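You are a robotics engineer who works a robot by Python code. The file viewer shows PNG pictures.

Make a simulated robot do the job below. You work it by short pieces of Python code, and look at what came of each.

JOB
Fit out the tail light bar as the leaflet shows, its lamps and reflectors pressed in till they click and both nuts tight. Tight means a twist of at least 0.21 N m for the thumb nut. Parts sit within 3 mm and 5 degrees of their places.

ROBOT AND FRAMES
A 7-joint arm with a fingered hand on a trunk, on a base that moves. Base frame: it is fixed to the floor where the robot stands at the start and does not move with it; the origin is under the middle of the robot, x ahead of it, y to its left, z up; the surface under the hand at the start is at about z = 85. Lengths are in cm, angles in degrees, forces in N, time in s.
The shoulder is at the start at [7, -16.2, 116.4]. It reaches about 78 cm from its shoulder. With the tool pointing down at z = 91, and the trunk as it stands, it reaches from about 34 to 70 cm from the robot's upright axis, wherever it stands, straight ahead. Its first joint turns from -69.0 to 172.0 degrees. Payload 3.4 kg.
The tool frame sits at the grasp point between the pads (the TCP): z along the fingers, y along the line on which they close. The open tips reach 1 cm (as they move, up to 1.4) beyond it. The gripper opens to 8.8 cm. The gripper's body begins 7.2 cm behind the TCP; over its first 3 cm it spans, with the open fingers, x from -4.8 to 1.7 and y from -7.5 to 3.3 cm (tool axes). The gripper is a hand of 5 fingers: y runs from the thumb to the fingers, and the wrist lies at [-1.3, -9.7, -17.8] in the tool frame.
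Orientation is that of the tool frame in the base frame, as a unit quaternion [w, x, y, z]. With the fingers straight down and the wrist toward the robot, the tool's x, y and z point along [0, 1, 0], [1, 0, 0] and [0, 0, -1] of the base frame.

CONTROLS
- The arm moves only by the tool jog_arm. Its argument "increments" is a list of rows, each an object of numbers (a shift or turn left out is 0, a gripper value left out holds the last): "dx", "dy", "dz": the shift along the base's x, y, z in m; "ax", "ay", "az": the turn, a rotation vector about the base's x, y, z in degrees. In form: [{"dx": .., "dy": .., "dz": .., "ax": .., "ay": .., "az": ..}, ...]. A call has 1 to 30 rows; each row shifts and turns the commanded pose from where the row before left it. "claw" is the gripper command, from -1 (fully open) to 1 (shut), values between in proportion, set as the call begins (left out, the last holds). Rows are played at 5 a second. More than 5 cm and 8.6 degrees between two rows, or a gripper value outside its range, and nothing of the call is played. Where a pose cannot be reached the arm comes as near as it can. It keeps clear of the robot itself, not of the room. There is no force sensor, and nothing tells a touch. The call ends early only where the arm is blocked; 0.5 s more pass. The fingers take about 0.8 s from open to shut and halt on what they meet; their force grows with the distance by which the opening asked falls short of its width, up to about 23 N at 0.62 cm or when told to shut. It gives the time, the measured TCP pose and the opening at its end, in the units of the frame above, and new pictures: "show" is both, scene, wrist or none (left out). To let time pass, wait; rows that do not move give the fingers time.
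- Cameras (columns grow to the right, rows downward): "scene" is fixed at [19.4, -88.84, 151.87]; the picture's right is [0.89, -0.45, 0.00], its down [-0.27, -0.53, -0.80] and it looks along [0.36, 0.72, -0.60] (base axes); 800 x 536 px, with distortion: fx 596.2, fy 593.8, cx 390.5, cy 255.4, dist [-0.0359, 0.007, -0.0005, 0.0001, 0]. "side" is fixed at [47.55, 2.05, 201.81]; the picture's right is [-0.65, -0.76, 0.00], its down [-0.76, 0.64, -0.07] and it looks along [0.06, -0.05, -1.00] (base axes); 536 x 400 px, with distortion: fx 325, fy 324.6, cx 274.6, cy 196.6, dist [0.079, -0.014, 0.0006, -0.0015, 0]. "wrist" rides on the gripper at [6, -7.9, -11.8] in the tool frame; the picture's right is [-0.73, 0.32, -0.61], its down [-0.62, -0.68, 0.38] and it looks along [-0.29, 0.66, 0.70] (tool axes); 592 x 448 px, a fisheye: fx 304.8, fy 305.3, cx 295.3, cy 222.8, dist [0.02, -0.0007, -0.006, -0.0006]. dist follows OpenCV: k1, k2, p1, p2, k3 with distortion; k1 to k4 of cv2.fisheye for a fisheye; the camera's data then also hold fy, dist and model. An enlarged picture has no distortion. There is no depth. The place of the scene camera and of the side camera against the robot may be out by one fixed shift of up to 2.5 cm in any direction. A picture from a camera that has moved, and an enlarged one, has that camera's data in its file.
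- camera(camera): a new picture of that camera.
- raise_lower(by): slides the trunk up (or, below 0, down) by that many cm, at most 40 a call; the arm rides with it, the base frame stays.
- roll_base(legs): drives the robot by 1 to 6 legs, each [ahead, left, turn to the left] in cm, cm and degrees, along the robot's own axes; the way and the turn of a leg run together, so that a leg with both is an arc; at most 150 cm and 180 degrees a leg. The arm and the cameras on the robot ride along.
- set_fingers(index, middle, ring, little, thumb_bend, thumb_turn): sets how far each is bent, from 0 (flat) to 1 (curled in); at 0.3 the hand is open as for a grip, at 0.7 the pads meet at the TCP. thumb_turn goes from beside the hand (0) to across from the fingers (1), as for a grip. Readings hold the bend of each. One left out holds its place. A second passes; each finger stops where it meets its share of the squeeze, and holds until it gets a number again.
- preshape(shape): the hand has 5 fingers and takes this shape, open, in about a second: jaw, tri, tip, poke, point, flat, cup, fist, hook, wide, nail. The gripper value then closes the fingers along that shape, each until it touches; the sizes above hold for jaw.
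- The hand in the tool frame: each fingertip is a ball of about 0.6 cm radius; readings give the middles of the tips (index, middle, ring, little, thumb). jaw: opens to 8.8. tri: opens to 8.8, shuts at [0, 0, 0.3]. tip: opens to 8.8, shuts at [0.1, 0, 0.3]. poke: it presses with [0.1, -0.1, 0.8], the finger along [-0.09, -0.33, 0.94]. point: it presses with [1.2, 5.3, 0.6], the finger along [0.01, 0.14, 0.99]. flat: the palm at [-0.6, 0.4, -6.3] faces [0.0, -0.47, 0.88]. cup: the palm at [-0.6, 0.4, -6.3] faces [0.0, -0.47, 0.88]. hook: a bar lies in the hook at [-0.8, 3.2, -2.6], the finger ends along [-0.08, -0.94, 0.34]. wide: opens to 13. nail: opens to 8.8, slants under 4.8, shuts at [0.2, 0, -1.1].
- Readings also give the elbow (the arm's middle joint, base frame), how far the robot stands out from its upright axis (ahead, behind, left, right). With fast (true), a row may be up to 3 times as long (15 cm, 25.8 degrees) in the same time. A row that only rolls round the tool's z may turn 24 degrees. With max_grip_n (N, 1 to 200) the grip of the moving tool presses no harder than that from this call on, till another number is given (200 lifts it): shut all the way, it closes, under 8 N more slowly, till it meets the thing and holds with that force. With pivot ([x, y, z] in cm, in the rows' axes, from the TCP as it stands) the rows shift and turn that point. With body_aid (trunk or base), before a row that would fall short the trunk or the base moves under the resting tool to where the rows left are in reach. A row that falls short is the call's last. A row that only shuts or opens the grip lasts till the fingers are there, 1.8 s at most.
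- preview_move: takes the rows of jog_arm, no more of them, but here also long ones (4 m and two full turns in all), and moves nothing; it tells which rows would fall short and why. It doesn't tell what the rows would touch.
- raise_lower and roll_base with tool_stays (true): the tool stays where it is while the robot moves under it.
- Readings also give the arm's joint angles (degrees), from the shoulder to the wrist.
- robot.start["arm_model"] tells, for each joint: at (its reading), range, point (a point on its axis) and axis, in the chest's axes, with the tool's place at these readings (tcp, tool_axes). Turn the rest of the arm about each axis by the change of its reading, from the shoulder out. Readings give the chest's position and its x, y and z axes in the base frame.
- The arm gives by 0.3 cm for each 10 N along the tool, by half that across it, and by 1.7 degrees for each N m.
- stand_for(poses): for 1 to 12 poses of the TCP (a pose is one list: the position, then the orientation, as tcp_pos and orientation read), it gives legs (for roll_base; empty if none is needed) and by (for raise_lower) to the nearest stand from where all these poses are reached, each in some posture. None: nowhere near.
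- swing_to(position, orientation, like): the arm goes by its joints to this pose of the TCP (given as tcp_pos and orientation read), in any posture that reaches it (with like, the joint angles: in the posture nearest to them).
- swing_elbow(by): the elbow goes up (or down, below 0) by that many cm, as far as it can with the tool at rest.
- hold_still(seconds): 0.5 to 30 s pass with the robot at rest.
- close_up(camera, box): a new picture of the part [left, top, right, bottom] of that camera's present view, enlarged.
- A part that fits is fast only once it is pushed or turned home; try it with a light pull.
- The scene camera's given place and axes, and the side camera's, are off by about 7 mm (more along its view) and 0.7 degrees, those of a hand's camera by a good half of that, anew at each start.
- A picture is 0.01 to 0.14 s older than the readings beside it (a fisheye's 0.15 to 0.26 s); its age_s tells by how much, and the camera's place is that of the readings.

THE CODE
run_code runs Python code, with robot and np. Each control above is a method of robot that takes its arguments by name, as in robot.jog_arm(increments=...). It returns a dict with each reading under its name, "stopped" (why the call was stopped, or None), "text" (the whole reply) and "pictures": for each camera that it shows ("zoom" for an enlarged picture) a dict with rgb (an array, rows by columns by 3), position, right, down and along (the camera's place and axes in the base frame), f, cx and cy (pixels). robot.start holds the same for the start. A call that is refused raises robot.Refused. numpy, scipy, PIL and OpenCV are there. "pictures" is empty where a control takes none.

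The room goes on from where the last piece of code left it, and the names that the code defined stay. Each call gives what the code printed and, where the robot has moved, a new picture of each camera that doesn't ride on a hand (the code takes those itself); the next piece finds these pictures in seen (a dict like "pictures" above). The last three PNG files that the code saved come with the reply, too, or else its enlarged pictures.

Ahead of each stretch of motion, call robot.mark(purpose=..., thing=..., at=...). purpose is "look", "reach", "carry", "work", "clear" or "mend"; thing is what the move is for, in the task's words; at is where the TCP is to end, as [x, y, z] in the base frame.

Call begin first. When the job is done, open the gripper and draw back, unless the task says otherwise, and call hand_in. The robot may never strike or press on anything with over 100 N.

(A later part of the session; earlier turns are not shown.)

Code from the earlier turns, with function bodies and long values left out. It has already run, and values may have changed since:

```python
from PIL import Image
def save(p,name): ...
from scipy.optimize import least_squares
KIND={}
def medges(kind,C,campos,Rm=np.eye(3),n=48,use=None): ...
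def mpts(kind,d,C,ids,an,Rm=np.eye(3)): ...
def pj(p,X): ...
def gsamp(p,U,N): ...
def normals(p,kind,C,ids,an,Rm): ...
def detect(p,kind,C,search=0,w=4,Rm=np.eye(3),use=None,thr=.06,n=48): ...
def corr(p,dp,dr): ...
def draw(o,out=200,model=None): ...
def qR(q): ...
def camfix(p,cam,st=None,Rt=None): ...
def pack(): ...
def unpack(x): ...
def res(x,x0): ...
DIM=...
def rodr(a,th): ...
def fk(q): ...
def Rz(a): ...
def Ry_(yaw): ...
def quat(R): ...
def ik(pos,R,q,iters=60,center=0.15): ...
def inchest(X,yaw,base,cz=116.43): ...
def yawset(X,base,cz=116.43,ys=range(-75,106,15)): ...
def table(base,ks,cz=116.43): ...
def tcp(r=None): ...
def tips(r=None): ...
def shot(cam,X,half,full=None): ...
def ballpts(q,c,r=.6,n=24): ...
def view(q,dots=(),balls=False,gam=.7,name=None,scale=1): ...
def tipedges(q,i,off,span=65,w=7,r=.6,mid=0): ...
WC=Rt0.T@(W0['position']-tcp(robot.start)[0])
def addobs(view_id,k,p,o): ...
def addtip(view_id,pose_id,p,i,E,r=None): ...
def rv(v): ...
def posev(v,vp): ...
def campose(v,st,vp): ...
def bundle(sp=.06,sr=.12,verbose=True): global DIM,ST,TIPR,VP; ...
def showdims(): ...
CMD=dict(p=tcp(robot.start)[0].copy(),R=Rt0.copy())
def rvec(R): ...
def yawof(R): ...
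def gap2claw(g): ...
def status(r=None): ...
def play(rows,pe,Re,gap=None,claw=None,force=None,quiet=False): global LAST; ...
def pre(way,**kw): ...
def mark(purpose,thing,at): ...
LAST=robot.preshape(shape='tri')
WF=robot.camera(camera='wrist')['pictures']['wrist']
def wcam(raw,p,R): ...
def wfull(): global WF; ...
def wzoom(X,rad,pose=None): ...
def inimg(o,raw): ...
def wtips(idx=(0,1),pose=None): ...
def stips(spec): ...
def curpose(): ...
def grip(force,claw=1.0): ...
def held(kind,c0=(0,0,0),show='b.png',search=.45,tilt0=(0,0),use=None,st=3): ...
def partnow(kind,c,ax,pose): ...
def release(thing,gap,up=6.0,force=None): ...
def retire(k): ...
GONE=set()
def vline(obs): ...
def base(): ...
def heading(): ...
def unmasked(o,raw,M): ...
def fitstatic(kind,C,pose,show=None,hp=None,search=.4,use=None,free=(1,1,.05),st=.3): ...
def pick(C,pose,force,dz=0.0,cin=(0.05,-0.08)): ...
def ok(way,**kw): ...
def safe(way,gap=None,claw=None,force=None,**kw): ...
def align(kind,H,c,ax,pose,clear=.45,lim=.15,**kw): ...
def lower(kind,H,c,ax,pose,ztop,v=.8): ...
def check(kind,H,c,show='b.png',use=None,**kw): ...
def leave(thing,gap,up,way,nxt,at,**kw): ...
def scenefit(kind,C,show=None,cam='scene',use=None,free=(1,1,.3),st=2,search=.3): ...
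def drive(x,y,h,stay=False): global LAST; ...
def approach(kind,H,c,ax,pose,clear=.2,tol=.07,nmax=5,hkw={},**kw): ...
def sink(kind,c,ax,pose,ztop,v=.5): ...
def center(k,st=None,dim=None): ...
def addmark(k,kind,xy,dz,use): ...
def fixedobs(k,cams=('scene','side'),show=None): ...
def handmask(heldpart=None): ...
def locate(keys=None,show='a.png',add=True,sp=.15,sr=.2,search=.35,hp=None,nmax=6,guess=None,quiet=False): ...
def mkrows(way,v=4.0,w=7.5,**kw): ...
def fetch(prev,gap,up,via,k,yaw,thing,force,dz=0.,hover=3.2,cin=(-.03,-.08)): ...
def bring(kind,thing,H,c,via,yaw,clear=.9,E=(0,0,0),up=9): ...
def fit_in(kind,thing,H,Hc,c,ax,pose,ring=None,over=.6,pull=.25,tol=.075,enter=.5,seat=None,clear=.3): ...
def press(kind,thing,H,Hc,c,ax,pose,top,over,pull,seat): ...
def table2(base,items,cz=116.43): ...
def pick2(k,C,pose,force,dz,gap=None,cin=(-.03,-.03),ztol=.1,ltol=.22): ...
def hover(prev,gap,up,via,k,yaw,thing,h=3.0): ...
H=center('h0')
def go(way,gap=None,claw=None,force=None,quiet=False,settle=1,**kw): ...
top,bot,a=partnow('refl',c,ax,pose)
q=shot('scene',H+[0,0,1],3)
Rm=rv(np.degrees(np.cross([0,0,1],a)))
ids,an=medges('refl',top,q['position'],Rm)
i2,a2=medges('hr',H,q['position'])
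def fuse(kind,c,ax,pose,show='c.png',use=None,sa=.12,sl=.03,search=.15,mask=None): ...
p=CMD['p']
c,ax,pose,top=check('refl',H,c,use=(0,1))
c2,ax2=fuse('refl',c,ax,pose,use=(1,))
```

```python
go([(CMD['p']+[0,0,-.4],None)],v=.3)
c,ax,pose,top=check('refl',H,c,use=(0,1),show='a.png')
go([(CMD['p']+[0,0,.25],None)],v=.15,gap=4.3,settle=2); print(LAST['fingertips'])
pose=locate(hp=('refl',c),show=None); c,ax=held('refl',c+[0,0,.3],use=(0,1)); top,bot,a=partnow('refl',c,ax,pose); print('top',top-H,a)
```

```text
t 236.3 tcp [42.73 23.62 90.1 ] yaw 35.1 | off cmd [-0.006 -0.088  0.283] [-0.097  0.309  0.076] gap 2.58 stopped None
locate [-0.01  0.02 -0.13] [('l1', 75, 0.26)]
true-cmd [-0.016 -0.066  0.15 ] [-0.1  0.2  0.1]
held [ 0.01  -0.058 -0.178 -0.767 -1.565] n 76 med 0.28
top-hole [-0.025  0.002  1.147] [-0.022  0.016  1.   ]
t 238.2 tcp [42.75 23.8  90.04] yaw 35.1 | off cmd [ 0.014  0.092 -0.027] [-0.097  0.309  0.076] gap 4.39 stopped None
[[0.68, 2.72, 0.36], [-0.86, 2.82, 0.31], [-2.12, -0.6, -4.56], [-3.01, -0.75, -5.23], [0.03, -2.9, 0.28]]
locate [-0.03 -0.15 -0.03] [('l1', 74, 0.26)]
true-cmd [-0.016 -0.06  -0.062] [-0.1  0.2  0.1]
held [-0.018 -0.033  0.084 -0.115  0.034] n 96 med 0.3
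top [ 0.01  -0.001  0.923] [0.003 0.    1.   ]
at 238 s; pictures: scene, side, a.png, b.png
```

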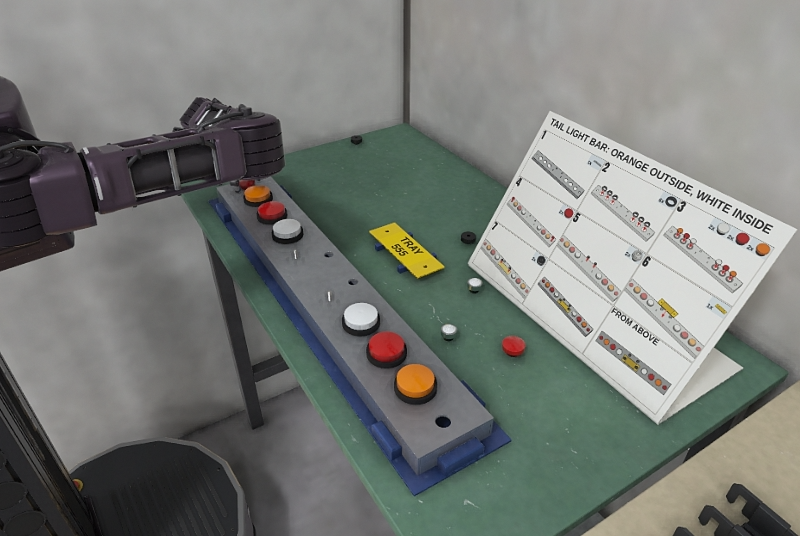

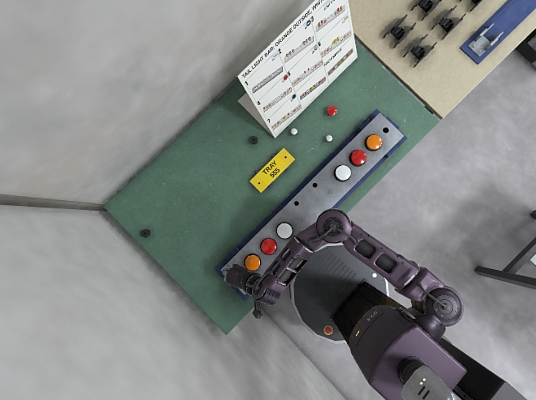

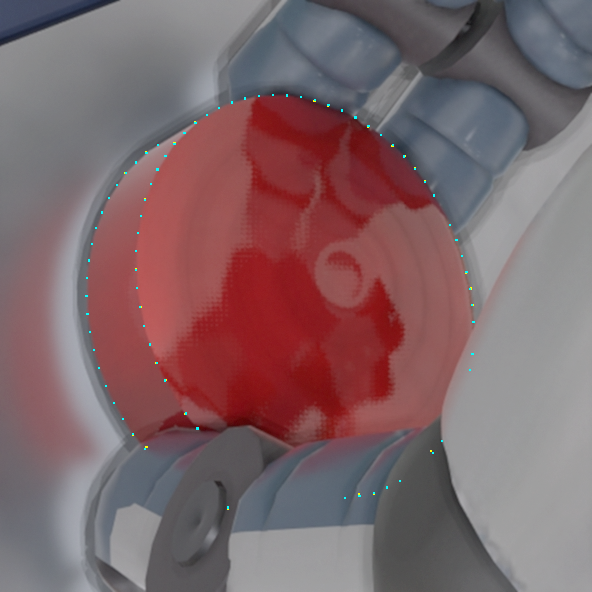

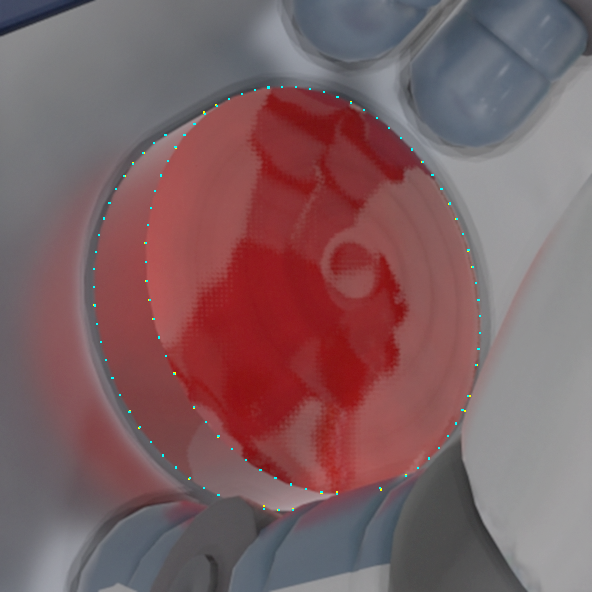

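```python
mark('work','reflector',H+[0,0,.85])
grip(23)
p=CMD['p'].copy()
go([(p+[0,0,-.68],None)],v=.35)
c,ax,pose,top=check('refl',H,c,use=(0,1),show='a.png')
go([([p[0],p[1],pose[0][2]+.33],None)],v=.45)
c,ax,pose,top=check('refl',H,c,use=(0,1))
```

```text
t 239.8 tcp [42.74 23.81 90.03] yaw 35.1 | off cmd [ 0.004  0.102 -0.037] [-0.097  0.309  0.076] gap 2.43 stopped None
[[0.72, 1.95, 0.37], [-0.8, 1.9, 0.24], [-2.09, -0.52, -4.97], [-3.01, -0.76, -5.5], [0.01, -2.06, 0.23]]
t 240.9 tcp [42.75 23.6  89.9 ] yaw 35.0 | off cmd [ 0.014 -0.108  0.513] [ 0.256 -0.004 -0.026] gap 2.29 stopped None
locate [-0.02  0.05  0.05] [('l1', 74, 0.24)]
true-cmd [-0.002 -0.063  0.56 ] [ 0.2 -0.1 -0. ]
held [-0.007  0.016  0.037  0.531 -0.595] n 81 med 0.41
top-hole [0.059 0.034 0.911] [0.   0.01 1.  ]
t 242.0 tcp [42.7  23.63 90.38] yaw 35.0 | off cmd [-0.036 -0.078  0.103] [ 0.004  0.256 -0.026] gap 2.28 stopped None
locate [ 0.03  0.04 -0.15] [('l1', 74, 0.25)]
true-cmd [-0.002 -0.038 -0.044] [ 0.   0.2 -0. ]
held [ 0.014  0.01   0.056  0.503 -0.756] n 79 med 0.47
top-hole [0.041 0.072 1.179] [0.003 0.016 1.   ]
at 242 s; pictures: scene, side, a.png, b.png
```

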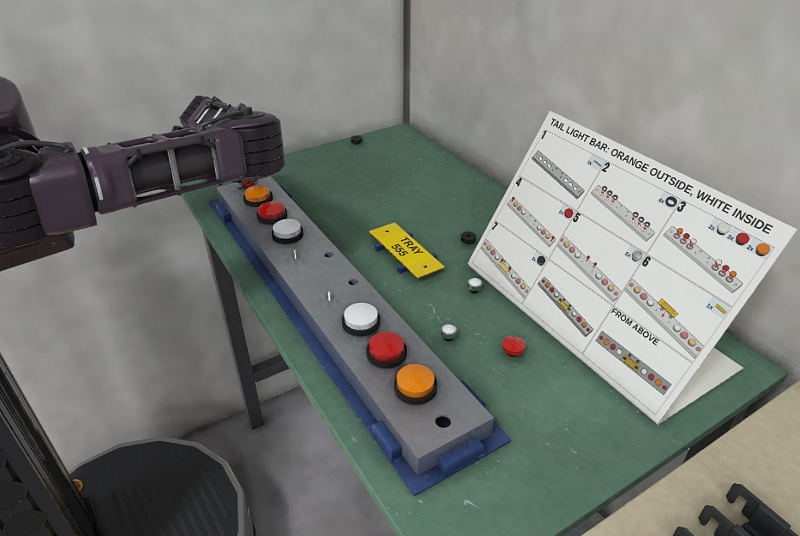

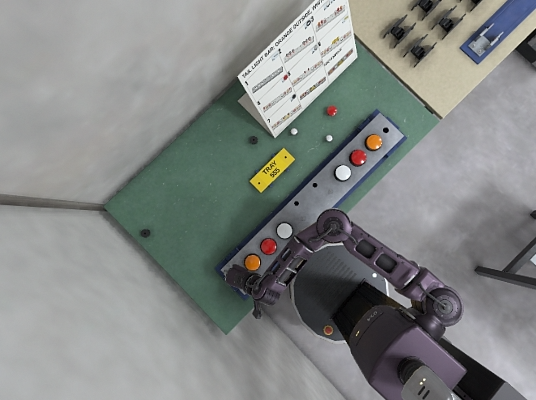

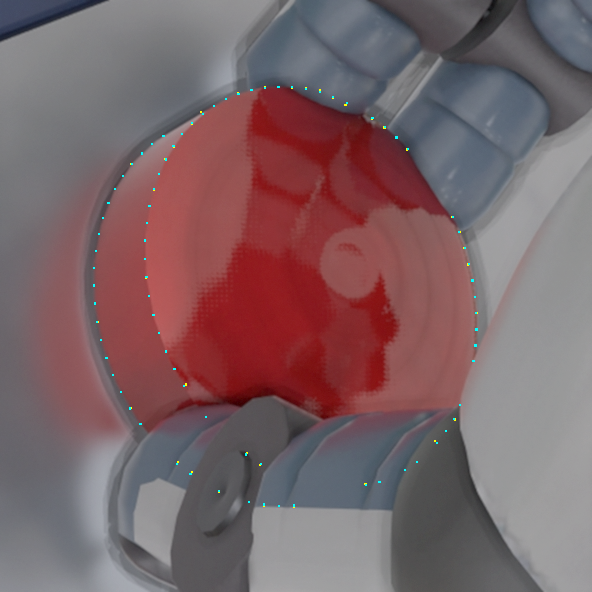

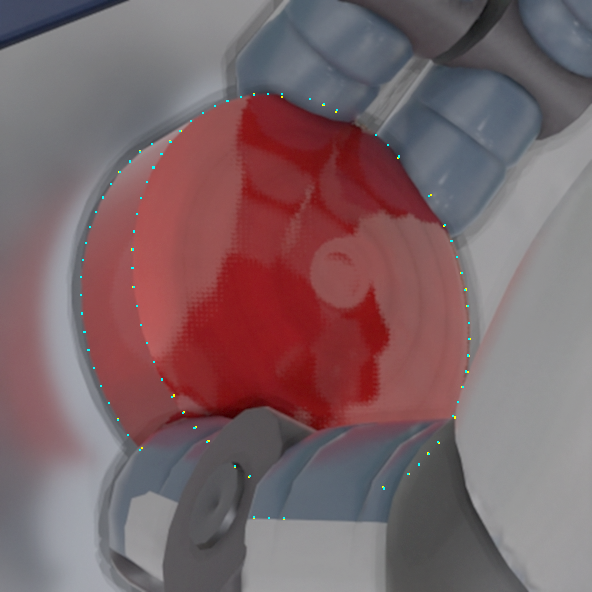

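```python
mark('mend','reflector',H+[0,0,.9]); p=CMD['p'].copy()
go([(p+[0,0,.9],None)],v=.5,force=12)
c,ax,pose,top=check('refl',H,c,show='a.png'); c2,ax2=fuse('refl',c,ax,pose,use=(1,2))
for cc,aa in((c,ax),(c2,ax2)): print(partnow('refl',cc,aa,pose)[1]-H)
```

```text
t 243.4 tcp [42.76 23.66 91.11] yaw 35.0 | off cmd [ 0.024 -0.048 -0.067] [-0.049  0.155 -0.026] gap 2.6 stopped None
locate [-0.04 -0.06  0.08] [('l1', 74, 0.26)]
true-cmd [-0.021 -0.103  0.011] [-0.1  0.1 -0. ]
held [-0.011 -0.023  0.053  0.312 -1.029] n 76 med 0.26
top-hole [ 0.009 -0.032  2.137] [-0.004  0.019  1.   ]
fuse moved [-0.036 -0.002  0.012] n 62 med 0.45
[ 0.017 -0.068  0.262]
[-0.021 -0.063  0.274]
at 243 s; pictures: scene, side, a.png, c.png
```

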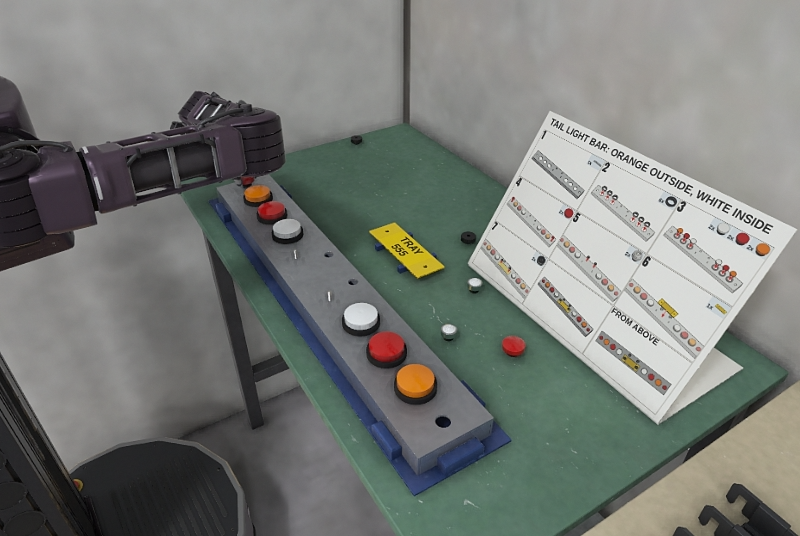

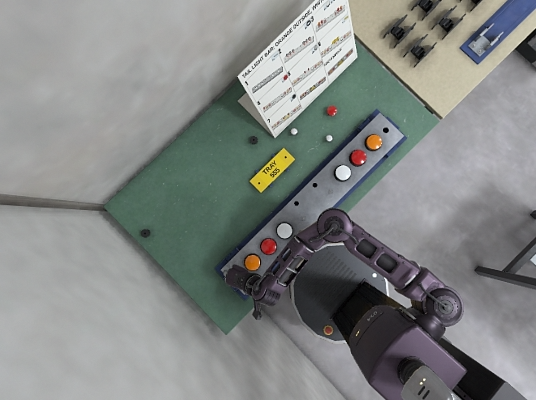

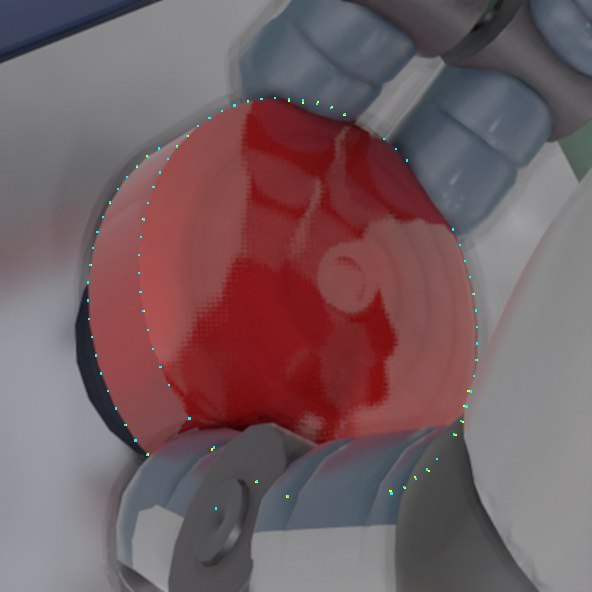

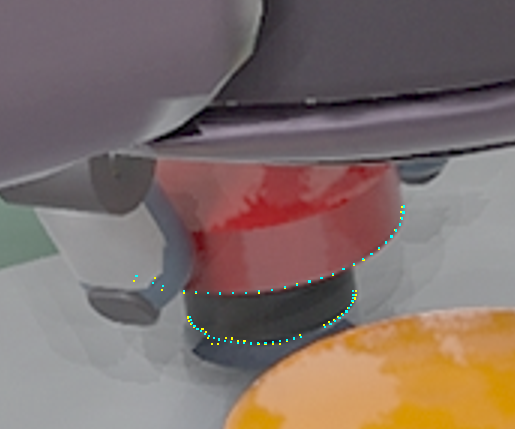

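```python
p=CMD['p'].copy(); go([(p+[0.01,.04,-.2],None),(p+[0.01,.04,-.8],None)],v=.3,blend=.02)
c,ax,pose,top=check('refl',H,c,use=(0,1),show='a.png')
if top[2]-H[2]<1.7:
    go([(CMD['p']+[0,0,1.02-(top[2]-H[2])],None)],v=.3,settle=0)
    mark('work','reflector',H+[0,0,1.8])
    play([{}],CMD['p'],CMD['R'],gap=4.3,quiet=True)
    go([(CMD['p']+[0,0,1.5],None)],v=1,settle=0)
    grip(23)
    pose=locate(keys=['l1'],show=None); save(WF,'b.png'); print(pose[0]-H)
    view(shot('scene',H+[0,0,1],3),name='c.png',balls=True)
```

```text
t 244.7 tcp [42.84 23.73 90.42] yaw 35.0 | off cmd [ 0.094 -0.018  0.043] [ 0.004  0.256 -0.026] gap 2.6 stopped None
locate [-0.04 -0.08  0.14] [('l1', 75, 0.24)]
true-cmd [ 0.058 -0.097  0.181] [-0.1  0.2 -0. ]
held [ 0.011 -0.023  0.042  0.724 -0.401] n 73 med 0.25
top-hole [0.087 0.032 1.519] [0.009 0.014 1.   ]
t 245.8 tcp [42.72 23.7  89.97] yaw 35.0 | off cmd [-0.026 -0.048  0.092] [-0.049  0.155 -0.026] gap 2.6 stopped None
t 248.2 tcp [42.82 23.57 91.28] yaw 35.0 | off cmd [ 0.074 -0.178 -0.098] [ 0.004  0.256 -0.026] gap 4.33 stopped None
t 250.4 tcp [42.83 23.58 91.26] yaw 35.0 | off cmd [ 0.084 -0.168 -0.118] [ 0.004  0.256 -0.026] gap 0.01 stopped None
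[[0.87, -0.02, 0.37], [-0.71, 0.29, 0.12], [-2.01, -0.65, -4.77], [-2.96, -0.78, -5.32], [-0.07, -0.16, 0.11]]
locate [-0.06  0.05  0.06] [('l1', 75, 0.24)]
true-cmd [ 0.021 -0.118 -0.057] [-0.   0.2 -0. ]
[0.074 0.015 2.323]
at 250 s; pictures: scene, side, a.png, b.png, c.png
```

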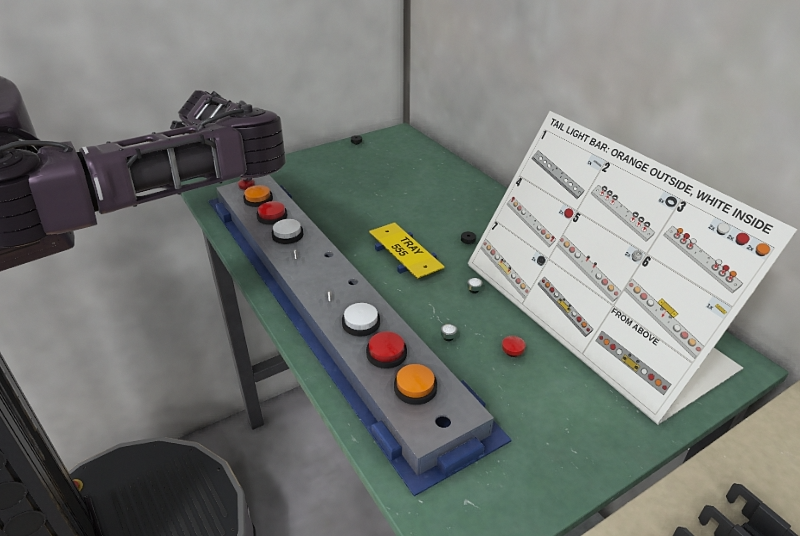

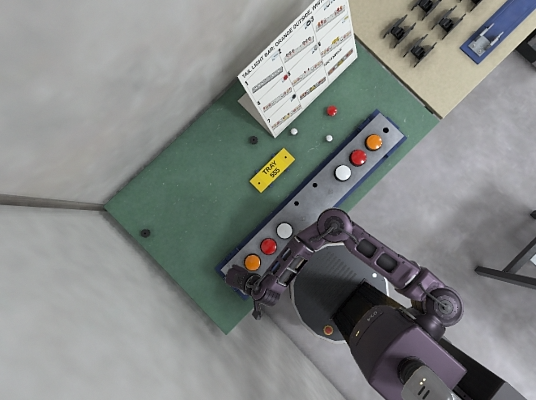

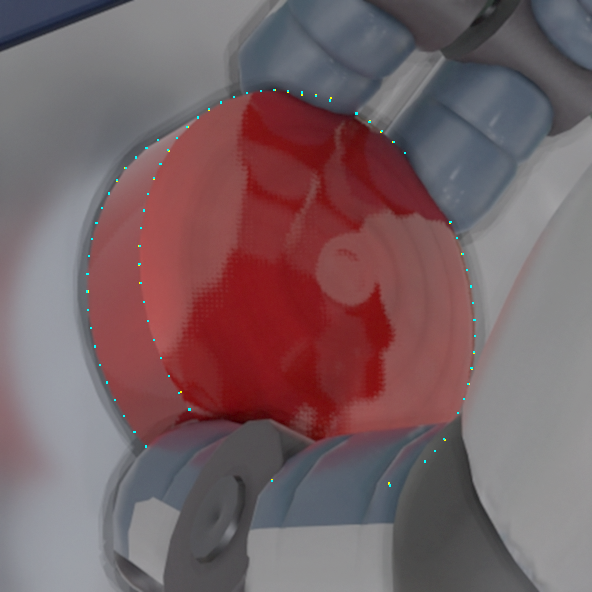

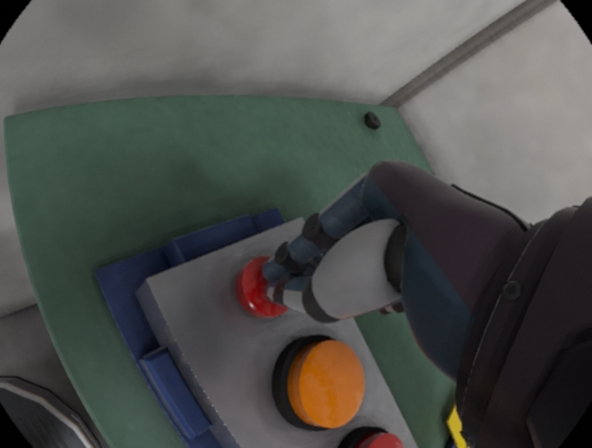

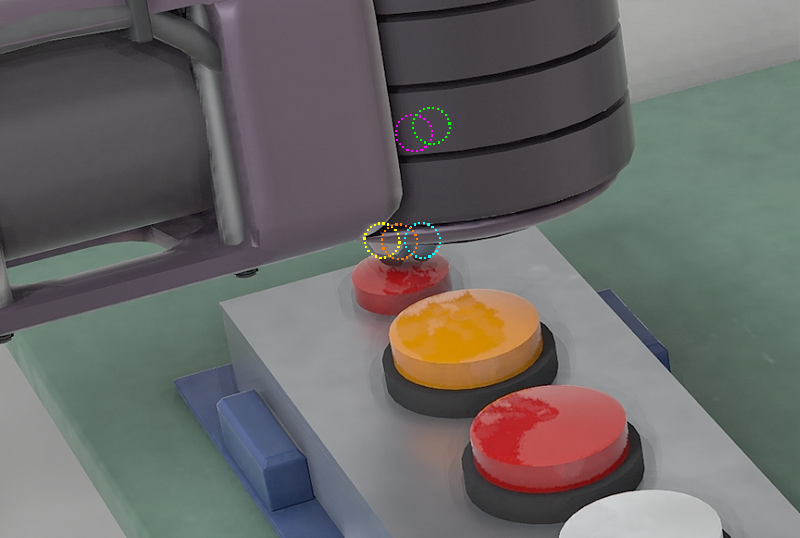

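```python
x0=scenefit('refl',H+[0,0,.92],use=(0,1),free=(.03,.03,.3),st=.5,search=.1)
go([(CMD['p']+[-.05,0,-1.55],None)],v=.5); print(LAST['fingertips'])
pose=locate(keys=['l1'],show=None); print(pose[0]-H)
x1=scenefit('refl',H+[0,0,.85],'c.png',use=(0,1),free=(.03,.03,.3),st=.5,search=.1)
a=fitstatic('refl',H+[0,0,.85],pose,'b.png',use=(0,1),free=(.03,.03,.3),search=.1)
```

```text
scene refl [42.649 23.624 89.913 -0.03  -0.079] d [-0.044  0.009 -0.005] med 0.56
t 252.0 tcp [42.91 23.72 91.04] yaw 35.1 | off cmd [ 0.214 -0.028  1.212] [ 0.61  -0.317  0.128] gap 0.01 stopped None
[[0.56, -0.31, 0.06], [-0.79, 0.16, 0.05], [-2.1, -0.39, -5.51], [-3.1, -0.37, -5.82], [-0.08, 0.09, 0.08]]
locate [-0.02  0.07 -0.04] [('l1', 78, 0.25)]
true-cmd [0.19  0.045 1.171] [ 0.6 -0.4  0.1]
[0.193 0.178 2.001]
scene refl [42.669 23.62  89.806  0.035 -0.125] d [-0.024  0.004 -0.042] med 0.5
fit refl [42.698 23.63  89.789 -0.037 -0.118] d [ 0.005  0.014 -0.059] n 73 med 0.26
at 252 s; pictures: scene, side, c.png, b.png
```

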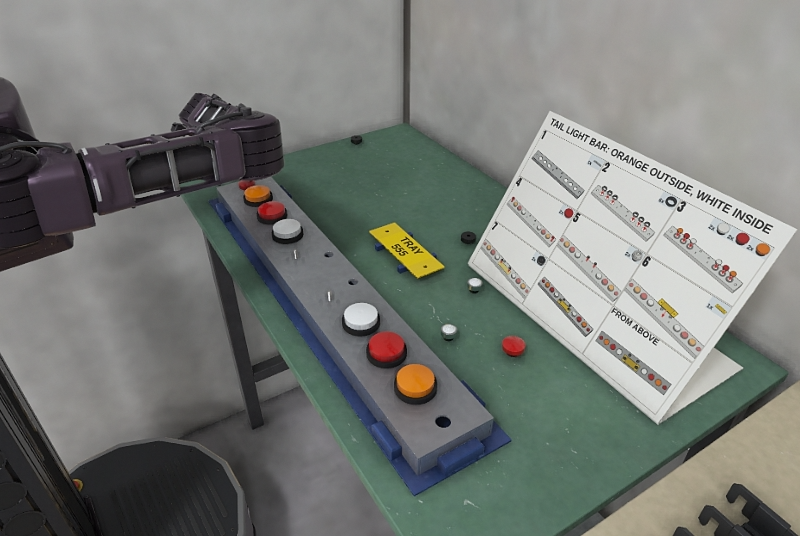

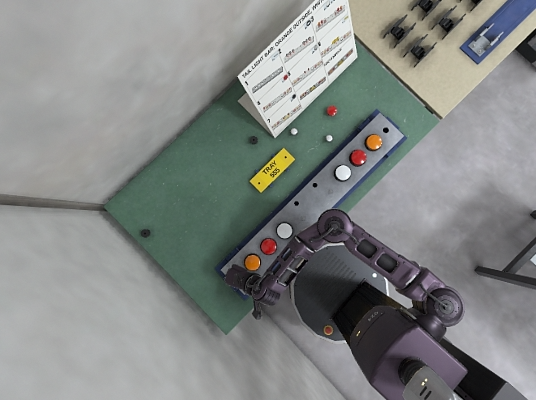

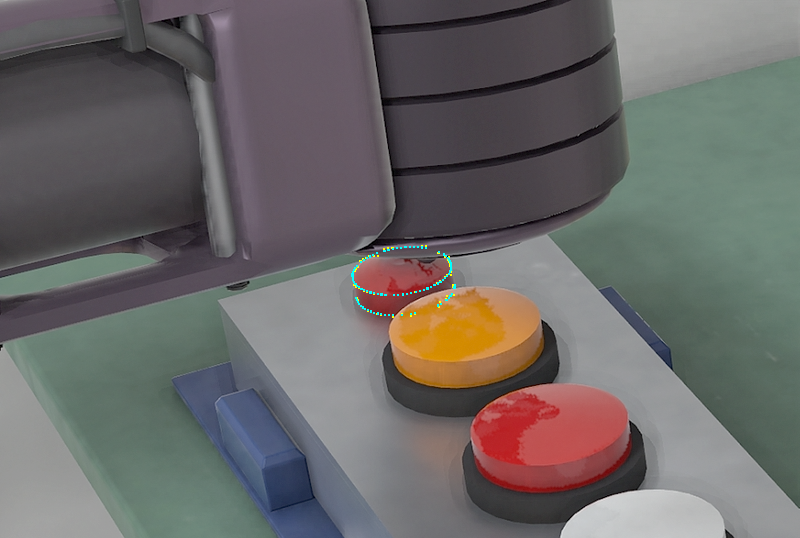

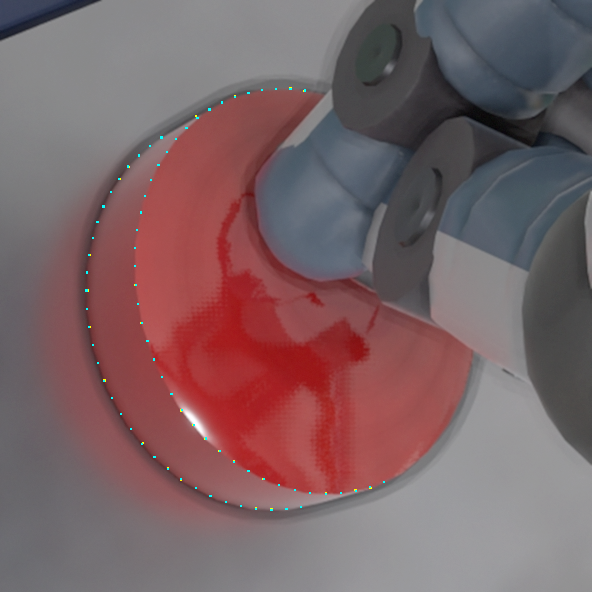

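```python
def pulltest(kind,H,e,gap,zgrip,zclear,seat,pull=.33):
    """from the top press: rise, open, take the rim, pull lightly"""
    xy=H[:2]-e[:2]
    go([(np.r_[xy,H[2]+zclear-e[2]],None)],v=.9,settle=0,quiet=True)
    play([{}],CMD['p'],CMD['R'],gap=gap,quiet=True)
    go([(np.r_[xy,H[2]+zgrip-e[2]],None)],v=.7,settle=0,quiet=True)
    grip(23)
    pose=locate(hp=(kind,np.zeros(3)),show=None); z0=pose[0][2]; print('grip at',pose[0]-H)
    go([(CMD['p']+[0,0,pull+max(z0-CMD['p'][2],0)],None)],v=.3)
    c,ax,pose,top=check(kind,H,np.array([0,0,z0-H[2]-seat]),use=(0,1),show='b.png'); print('tcp rose',pose[0][2]-z0,'gap',LAST['finger_gap'])
    return pose
pose=pulltest('refl',H,np.array([.02,-.1,.08]),4.3,.95,2.45,.8)
```

```text
t 257.2 tcp [42.73 23.6  89.96] yaw 35.1 | off cmd [ 0.057 -0.115  0.092] [-0.049  0.155  0.076] gap 2.61 stopped None
[[0.79, 1.8, 0.3], [-0.67, 1.89, 0.21], [-2.1, -0.67, -5.05], [-2.97, -0.74, -5.5], [-0.02, -1.98, 0.16]]
locate [-0.05  0.03 -0.02] [('l1', 73, 0.25)]
true-cmd [ 0.009 -0.083  0.075] [-0.   0.1  0.1]
grip at [-0.011  0.017  0.945]
t 258.3 tcp [42.75 23.77 90.14] yaw 35.1 | off cmd [ 0.077  0.055 -0.133] [-0.252  0.26   0.076] gap 2.35 stopped None
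locate [-0.06 -0.11 -0.12] [('l1', 73, 0.25)]
true-cmd [ 0.013 -0.055 -0.256] [-0.2  0.2  0.1]
held [-0.039 -0.008  0.212 -0.321 -0.074] n 85 med 0.43
top-hole [0.007 0.008 0.807] [-0.001  0.001  1.   ]
tcp rose 0.07398026161129678 gap 2.35
at 258 s; pictures: scene, side, b.png
```

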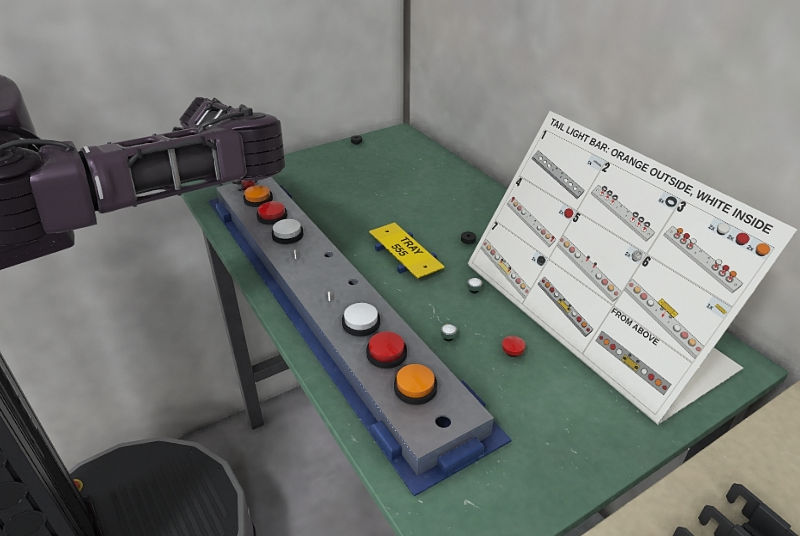

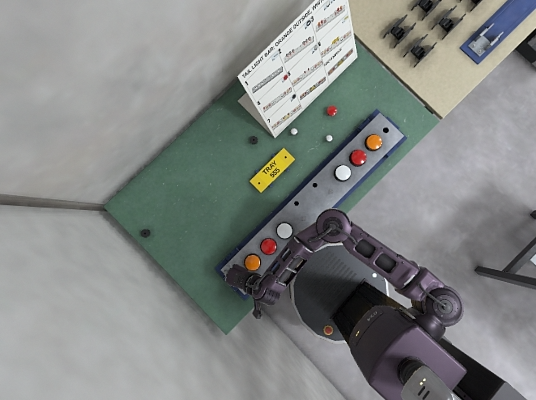

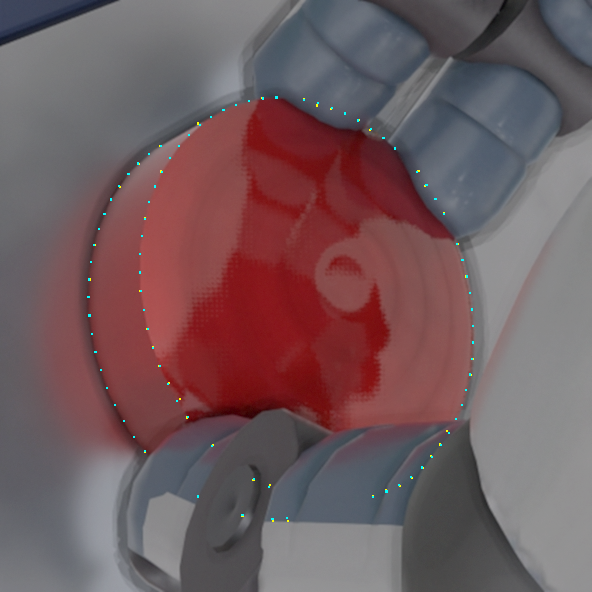

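```python
addmark('f0','refl',center('h0'),.8,(0,1))
def pick2(k,C,pose,force,dz,gap=None,cin=(-.03,-.03),ztol=.16,ltol=.25):
    kind=KIND[k]; e=pose[0]-CMD['p']; goal=np.array(C)+[0,0,dz]-CMD['R']@[cin[0],cin[1],0]; t=goal-e; p=CMD['p']
    go([([t[0],t[1],(p[2]+t[2])/2],None),(t,None)],v=1.6,blend=1,quiet=True,gap=gap,settle=2)
    pose=locate(keys=[k],show=None,add=False); d=goal-pose[0]; print('left to go',d)
    if abs(d[2])>ztol or np.hypot(*d[:2])>ltol: go([(CMD['p']+d*.7,None)],v=.2,quiet=True,settle=0)
    grip(force); retire(k)
    return held(kind,(0.0,0,dz),show=None)
Fr=center('reflR')
a,pose=hover('reflector',5.0,5.5,[([54,-5,96],20),(Fr+[-3,4,8],-8)],'reflR',-12,'reflector')
c,ax=pick2('reflR',a,pose,12,dz=0.0)
H=center('h7')
c,ax,pose=bring('refl','reflector',H,c,[(H+[2,-.5,7],0)],0,up=7.5,clear=.8)
c2,ax2=fuse('refl',c,ax,pose); print(partnow('refl',c2,ax2,pose)[1]-H)
```

```text
t 265.4 tcp [ 65.65 -38.38  89.64] yaw -12.0 | off cmd [ 0.066  0.027 -0.264] [-0.161  0.017 -0.018] gap 5.11 stopped None
locate [ 0.02 -0.09  0.03] [('reflR', 74, 0.25)]
true-cmd [ 0.089 -0.064 -0.233] [-0.1  0.  -0. ]
fit refl [ 65.584 -38.409  86.902  -0.036  -0.04 ] d [-0.    -0.002 -0.002] n 83 med 0.25
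locate [-0.15  0.02 -0.05] [('reflR', 69, 0.47)]
true-cmd [ 0.01   0.04  -0.006] [-0.2  0.  -0. ]
left to go [ 0.079 -0.104 -0.227]
t 269.3 tcp [ 65.63 -38.53  86.99] yaw -12.0 | off cmd [ 0.044 -0.135  0.014] [-0.161  0.017 -0.018] gap 2.58 stopped None
[[0.82, 1.76, 0.35], [-0.84, 1.95, 0.28], [-2.11, -0.61, -5.12], [-3.01, -0.69, -5.41], [-0.04, -2.18, 0.23]]
held [-0.086 -0.033  0.032  1.147  1.771] n 79 med 0.29
t 272.4 tcp [ 47.91 -47.09  91.69] yaw -0.0 | off cmd [-0.053 -0.049 -0.015] [-0.081  0.405  0.   ] gap 2.71 stopped None
locate [ 0.01  0.04 -0.04] [('h7', 16, 0.85), ('l6', 88, 0.25), ('l5', 91, 0.28)]
true-cmd [-0.041 -0.011 -0.057] [-0.1  0.3 -0. ]
held [-0.109 -0.075  0.038 -0.285  0.973] n 74 med 0.43
[85.2, 92.7, -99.7, 85.3, 91.0, -38.8, 0.4]
bottom-hole [-0.082 -0.007  0.738] [-0.    -0.015  1.   ]
fuse moved [0.04  0.017 0.036] n 88 med 0.26
[-0.046  0.002  0.774]
at 272 s; pictures: scene, side, a.png, b.png, c.png
```

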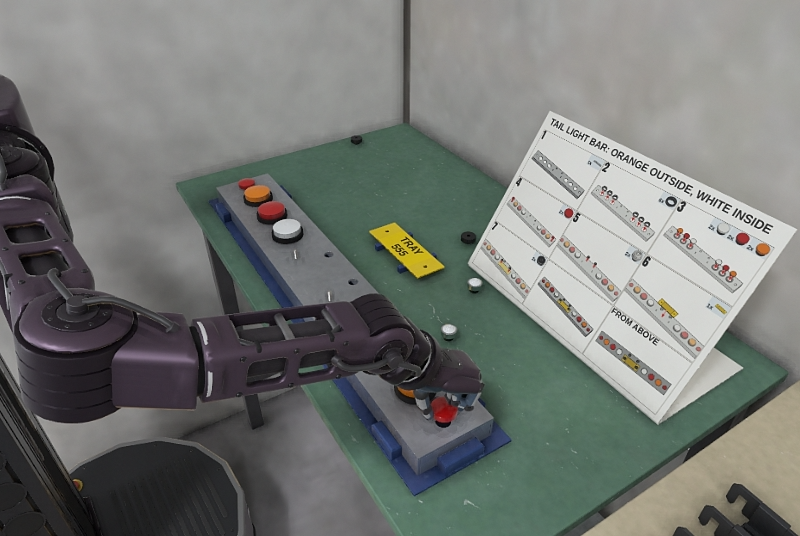

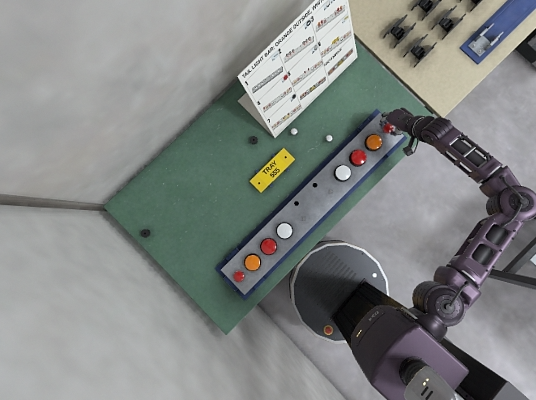

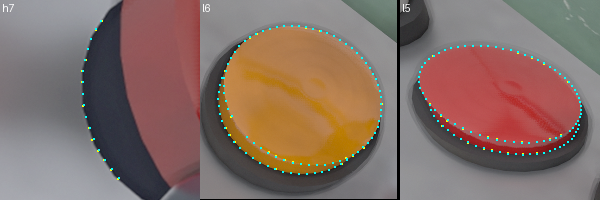

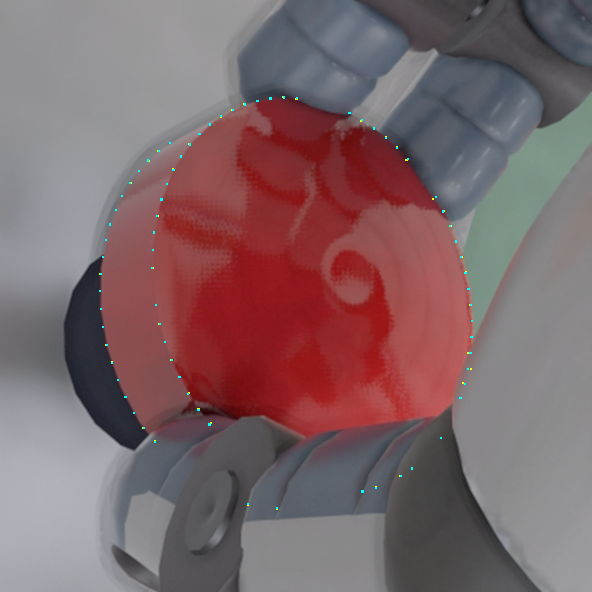

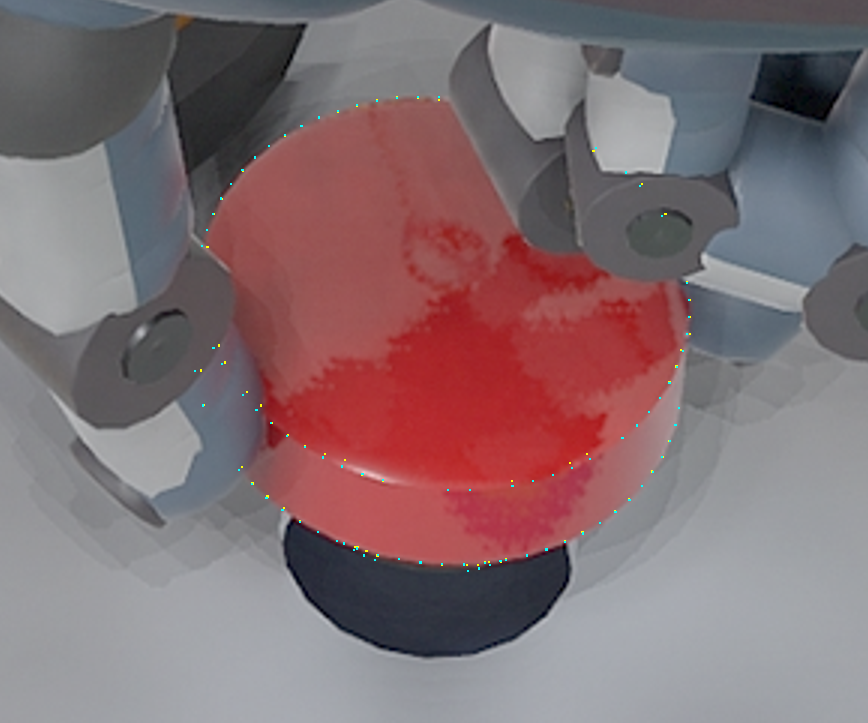

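```python
def measure(kind,c,H,usef=None,fuse_=True,show=None,**kw):
    pose=locate(hp=(kind,c),show=None,**kw); c,ax=held(kind,c,show=show,search=.06)
    c2,ax2=fuse(kind,c,ax,pose,use=usef,show='c.png') if fuse_ else (c,ax)
    top,bot,a=partnow(kind,c2,ax2,pose); print('  >> bottom-hole',bot-H,a); return c,c2,ax2,pose,top,bot
def enter(kind,H,c,c2,ax2,pose,clear=.28,tol=.06,depth=.4,**kw):
    top,bot,a=partnow(kind,c2,ax2,pose)
    for i in range(5):
        d=H-bot; lat=np.hypot(*d[:2])
        if i>0 and lat<tol: break
        dz=d[2]+clear; dz=dz if abs(dz)>.13 else 0; dd=d[:2]*(.85 if lat>.035 else 0)
        go([(CMD['p']+[dd[0],dd[1],dz],None)],v=.4 if i==0 else .15,quiet=True,settle=1)
        c,c2,ax2,pose,top,bot=measure(kind,c,H,**kw)
    go([(CMD['p']+[0,0,H[2]-depth-bot[2]],None)],v=.35,quiet=True,settle=1)
    c,c2,ax2,pose,top,bot=measure(kind,c,H,show='b.png',**kw)
    return c,pose,top,bot
c,pose,top,bot=enter('refl',H,c,c2,ax2,pose,usef=(0,1))
```

```text
locate [-0.14  0.08  0.01] [('l6', 89, 0.46), ('l5', 92, 0.26)]
true-cmd [0.047 0.151 0.002] [-0.1  0.3 -0. ]
held [-0.11  -0.07   0.045 -0.045  0.829] n 75 med 0.39
fuse moved [ 0.04  -0.032 -0.054] n 79 med 0.25
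  >> bottom-hole [0.083 0.117 0.243] [ 0.004 -0.013  1.   ]
locate [ 0.01  0.   -0.02] [('l6', 90, 0.26), ('l5', 90, 0.28)]
true-cmd [ 0.097  0.063 -0.121] [-0.1  0.3 -0. ]
held [-0.116 -0.059  0.06  -0.28   0.848] n 77 med 0.36
fuse moved [-0.064  0.037  0.057] n 79 med 0.26
  >> bottom-hole [-0.026 -0.012  0.215] [ 0.   -0.01  1.  ]
locate [-0.02  0.11  0.08] [('l6', 88, 0.26), ('l5', 89, 0.25)]
true-cmd [ 0.123  0.093 -0.015] [-0.1  0.2 -0. ]
held [-0.124 -0.046  0.077 -0.475  0.809] n 74 med 0.36
fuse moved [-0.062 -0.006 -0.026] n 85 med 0.46
  >> bottom-hole [ 0.028 -0.034 -0.395] [-0.006 -0.01   1.   ]
at 276 s; pictures: scene, side, b.png, c.png
```

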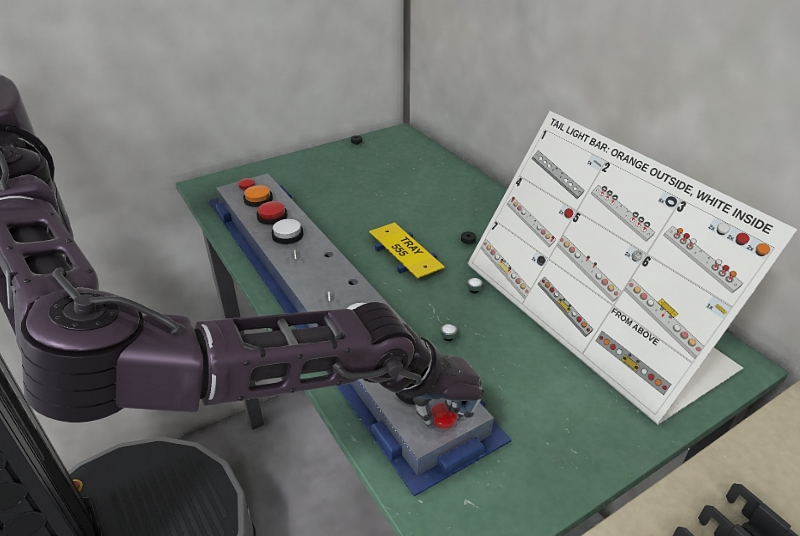

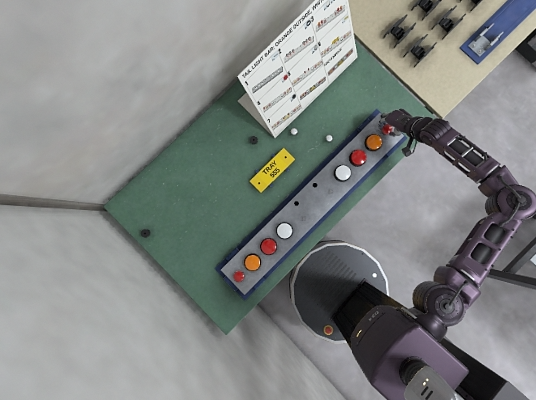

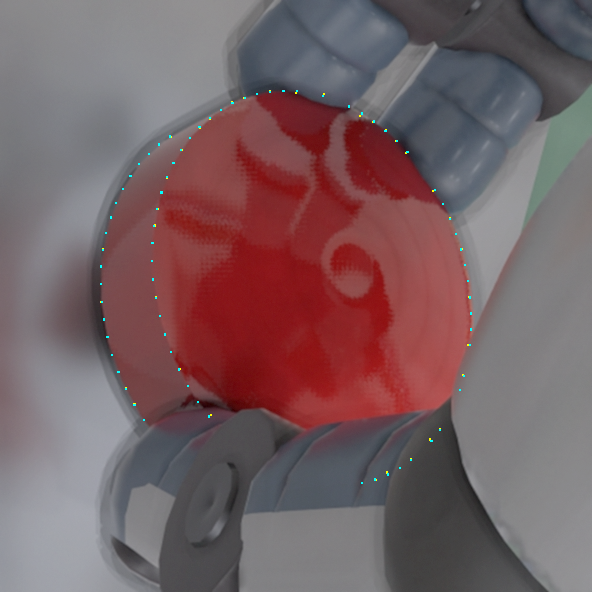

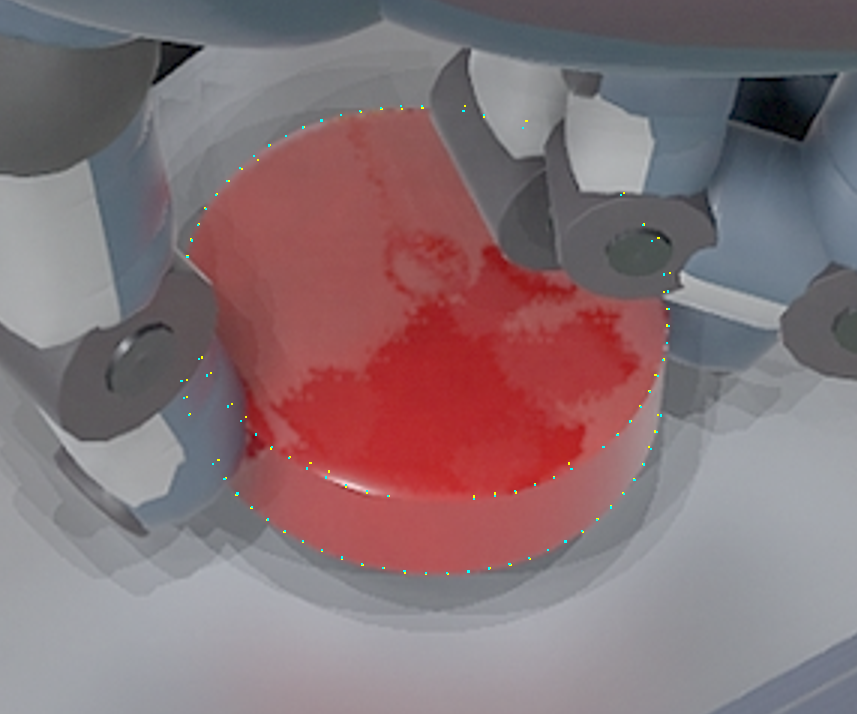

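```python
def toppress(kind,thing,H,pose,top,catch,gap,zclear,zcmd,keys=None):
    e=pose[0]-CMD['p']; xy=H[:2]-e[:2]
    go([(CMD['p']+[0,0,H[2]+catch-top[2]],None)],v=.4,settle=0,quiet=True)
    mark('work',thing,H+[0,0,zcmd+.8])
    play([{}],CMD['p'],CMD['R'],gap=gap,quiet=True)
    go([(np.r_[xy,H[2]+zclear-e[2]],None)],v=1,settle=0,quiet=True)
    play([{}],CMD['p'],CMD['R'],claw=1.0,force=23,quiet=True)
    go([(np.r_[xy,H[2]+zcmd-e[2]],None)],v=.5); print(LAST['fingertips'])
    pose=locate(keys=keys,show=None); print('tcp over bar',pose[0]-H)
    return e,pose
GONE.add('h7')
e,pose=toppress('refl','reflector',H,pose,top,1.02,4.3,2.45,1.1)
x1=scenefit('refl',H+[0,0,.85],'c.png',use=(0,1),free=(.03,.03,.3),st=.5,search=.1)
a=fitstatic('refl',H+[0,0,.85],pose,'a.png',use=(0,1),free=(.03,.03,.3),search=.1)
if a[2]-H[2]<.86: pose=pulltest('refl',H,e+[0,0,.03],4.3,.95,2.45,.8)
```

```text
t 282.8 tcp [ 48.18 -47.14  90.98] yaw -0.0 | off cmd [0.373 0.08  0.867] [ 0.081 -0.405 -0.   ] gap 0.01 stopped None
[[0.61, -0.2, 0.22], [-0.84, -0.75, -0.15], [-2.1, -0.35, -5.53], [-3.06, -0.42, -5.89], [-0.06, 0.52, -0.19]]
locate [-0.14  0.03  0.04] [('l6', 89, 0.26), ('l5', 91, 0.24)]
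true-cmd [0.23  0.114 0.902] [-0.  -0.5 -0.1]
tcp over bar [0.107 0.021 2.017]
scene refl [ 47.91  -47.115  89.756   0.036  -0.017] d [-0.019  0.012 -0.093] med 0.27
fit refl [ 47.934 -47.137  89.788  -0.077  -0.066] d [ 0.005 -0.01  -0.06 ] n 70 med 0.5
t 287.5 tcp [ 47.8  -47.17  90.08] yaw 0.0 | off cmd [-0.007  0.05   0.147] [0. 0. 0.] gap 2.82 stopped None
[[0.66, 2.14, 0.44], [-0.72, 2.1, 0.26], [-2.07, -0.49, -4.69], [-2.98, -0.74, -5.21], [0.01, -2.21, 0.25]]
locate [ 0.08  0.04 -0.09] [('l6', 89, 0.28), ('l5', 89, 0.24)]
true-cmd [0.077 0.089 0.054] [-0.1 -0.  -0.1]
grip at [-0.045 -0.004  0.989]
t 289.0 tcp [ 47.78 -47.23  90.23] yaw 0.0 | off cmd [-0.027 -0.01  -0.087] [ 0.081  0.243 -0.   ] gap 2.35 stopped None
locate [0.12 0.1  0.01] [('l6', 89, 0.28), ('l5', 89, 0.27)]
true-cmd [ 0.096  0.088 -0.076] [-0.1  0.1 -0.1]
held [-0.094  0.11   0.202 -0.155  0.929] n 81 med 0.42
top-hole [ 0.082 -0.099  1.04 ] [-0.001 -0.015  1.   ]
tcp rose 0.2542320345465754 gap 2.35
at 289 s; pictures: scene, side, c.png, a.png, b.png
```

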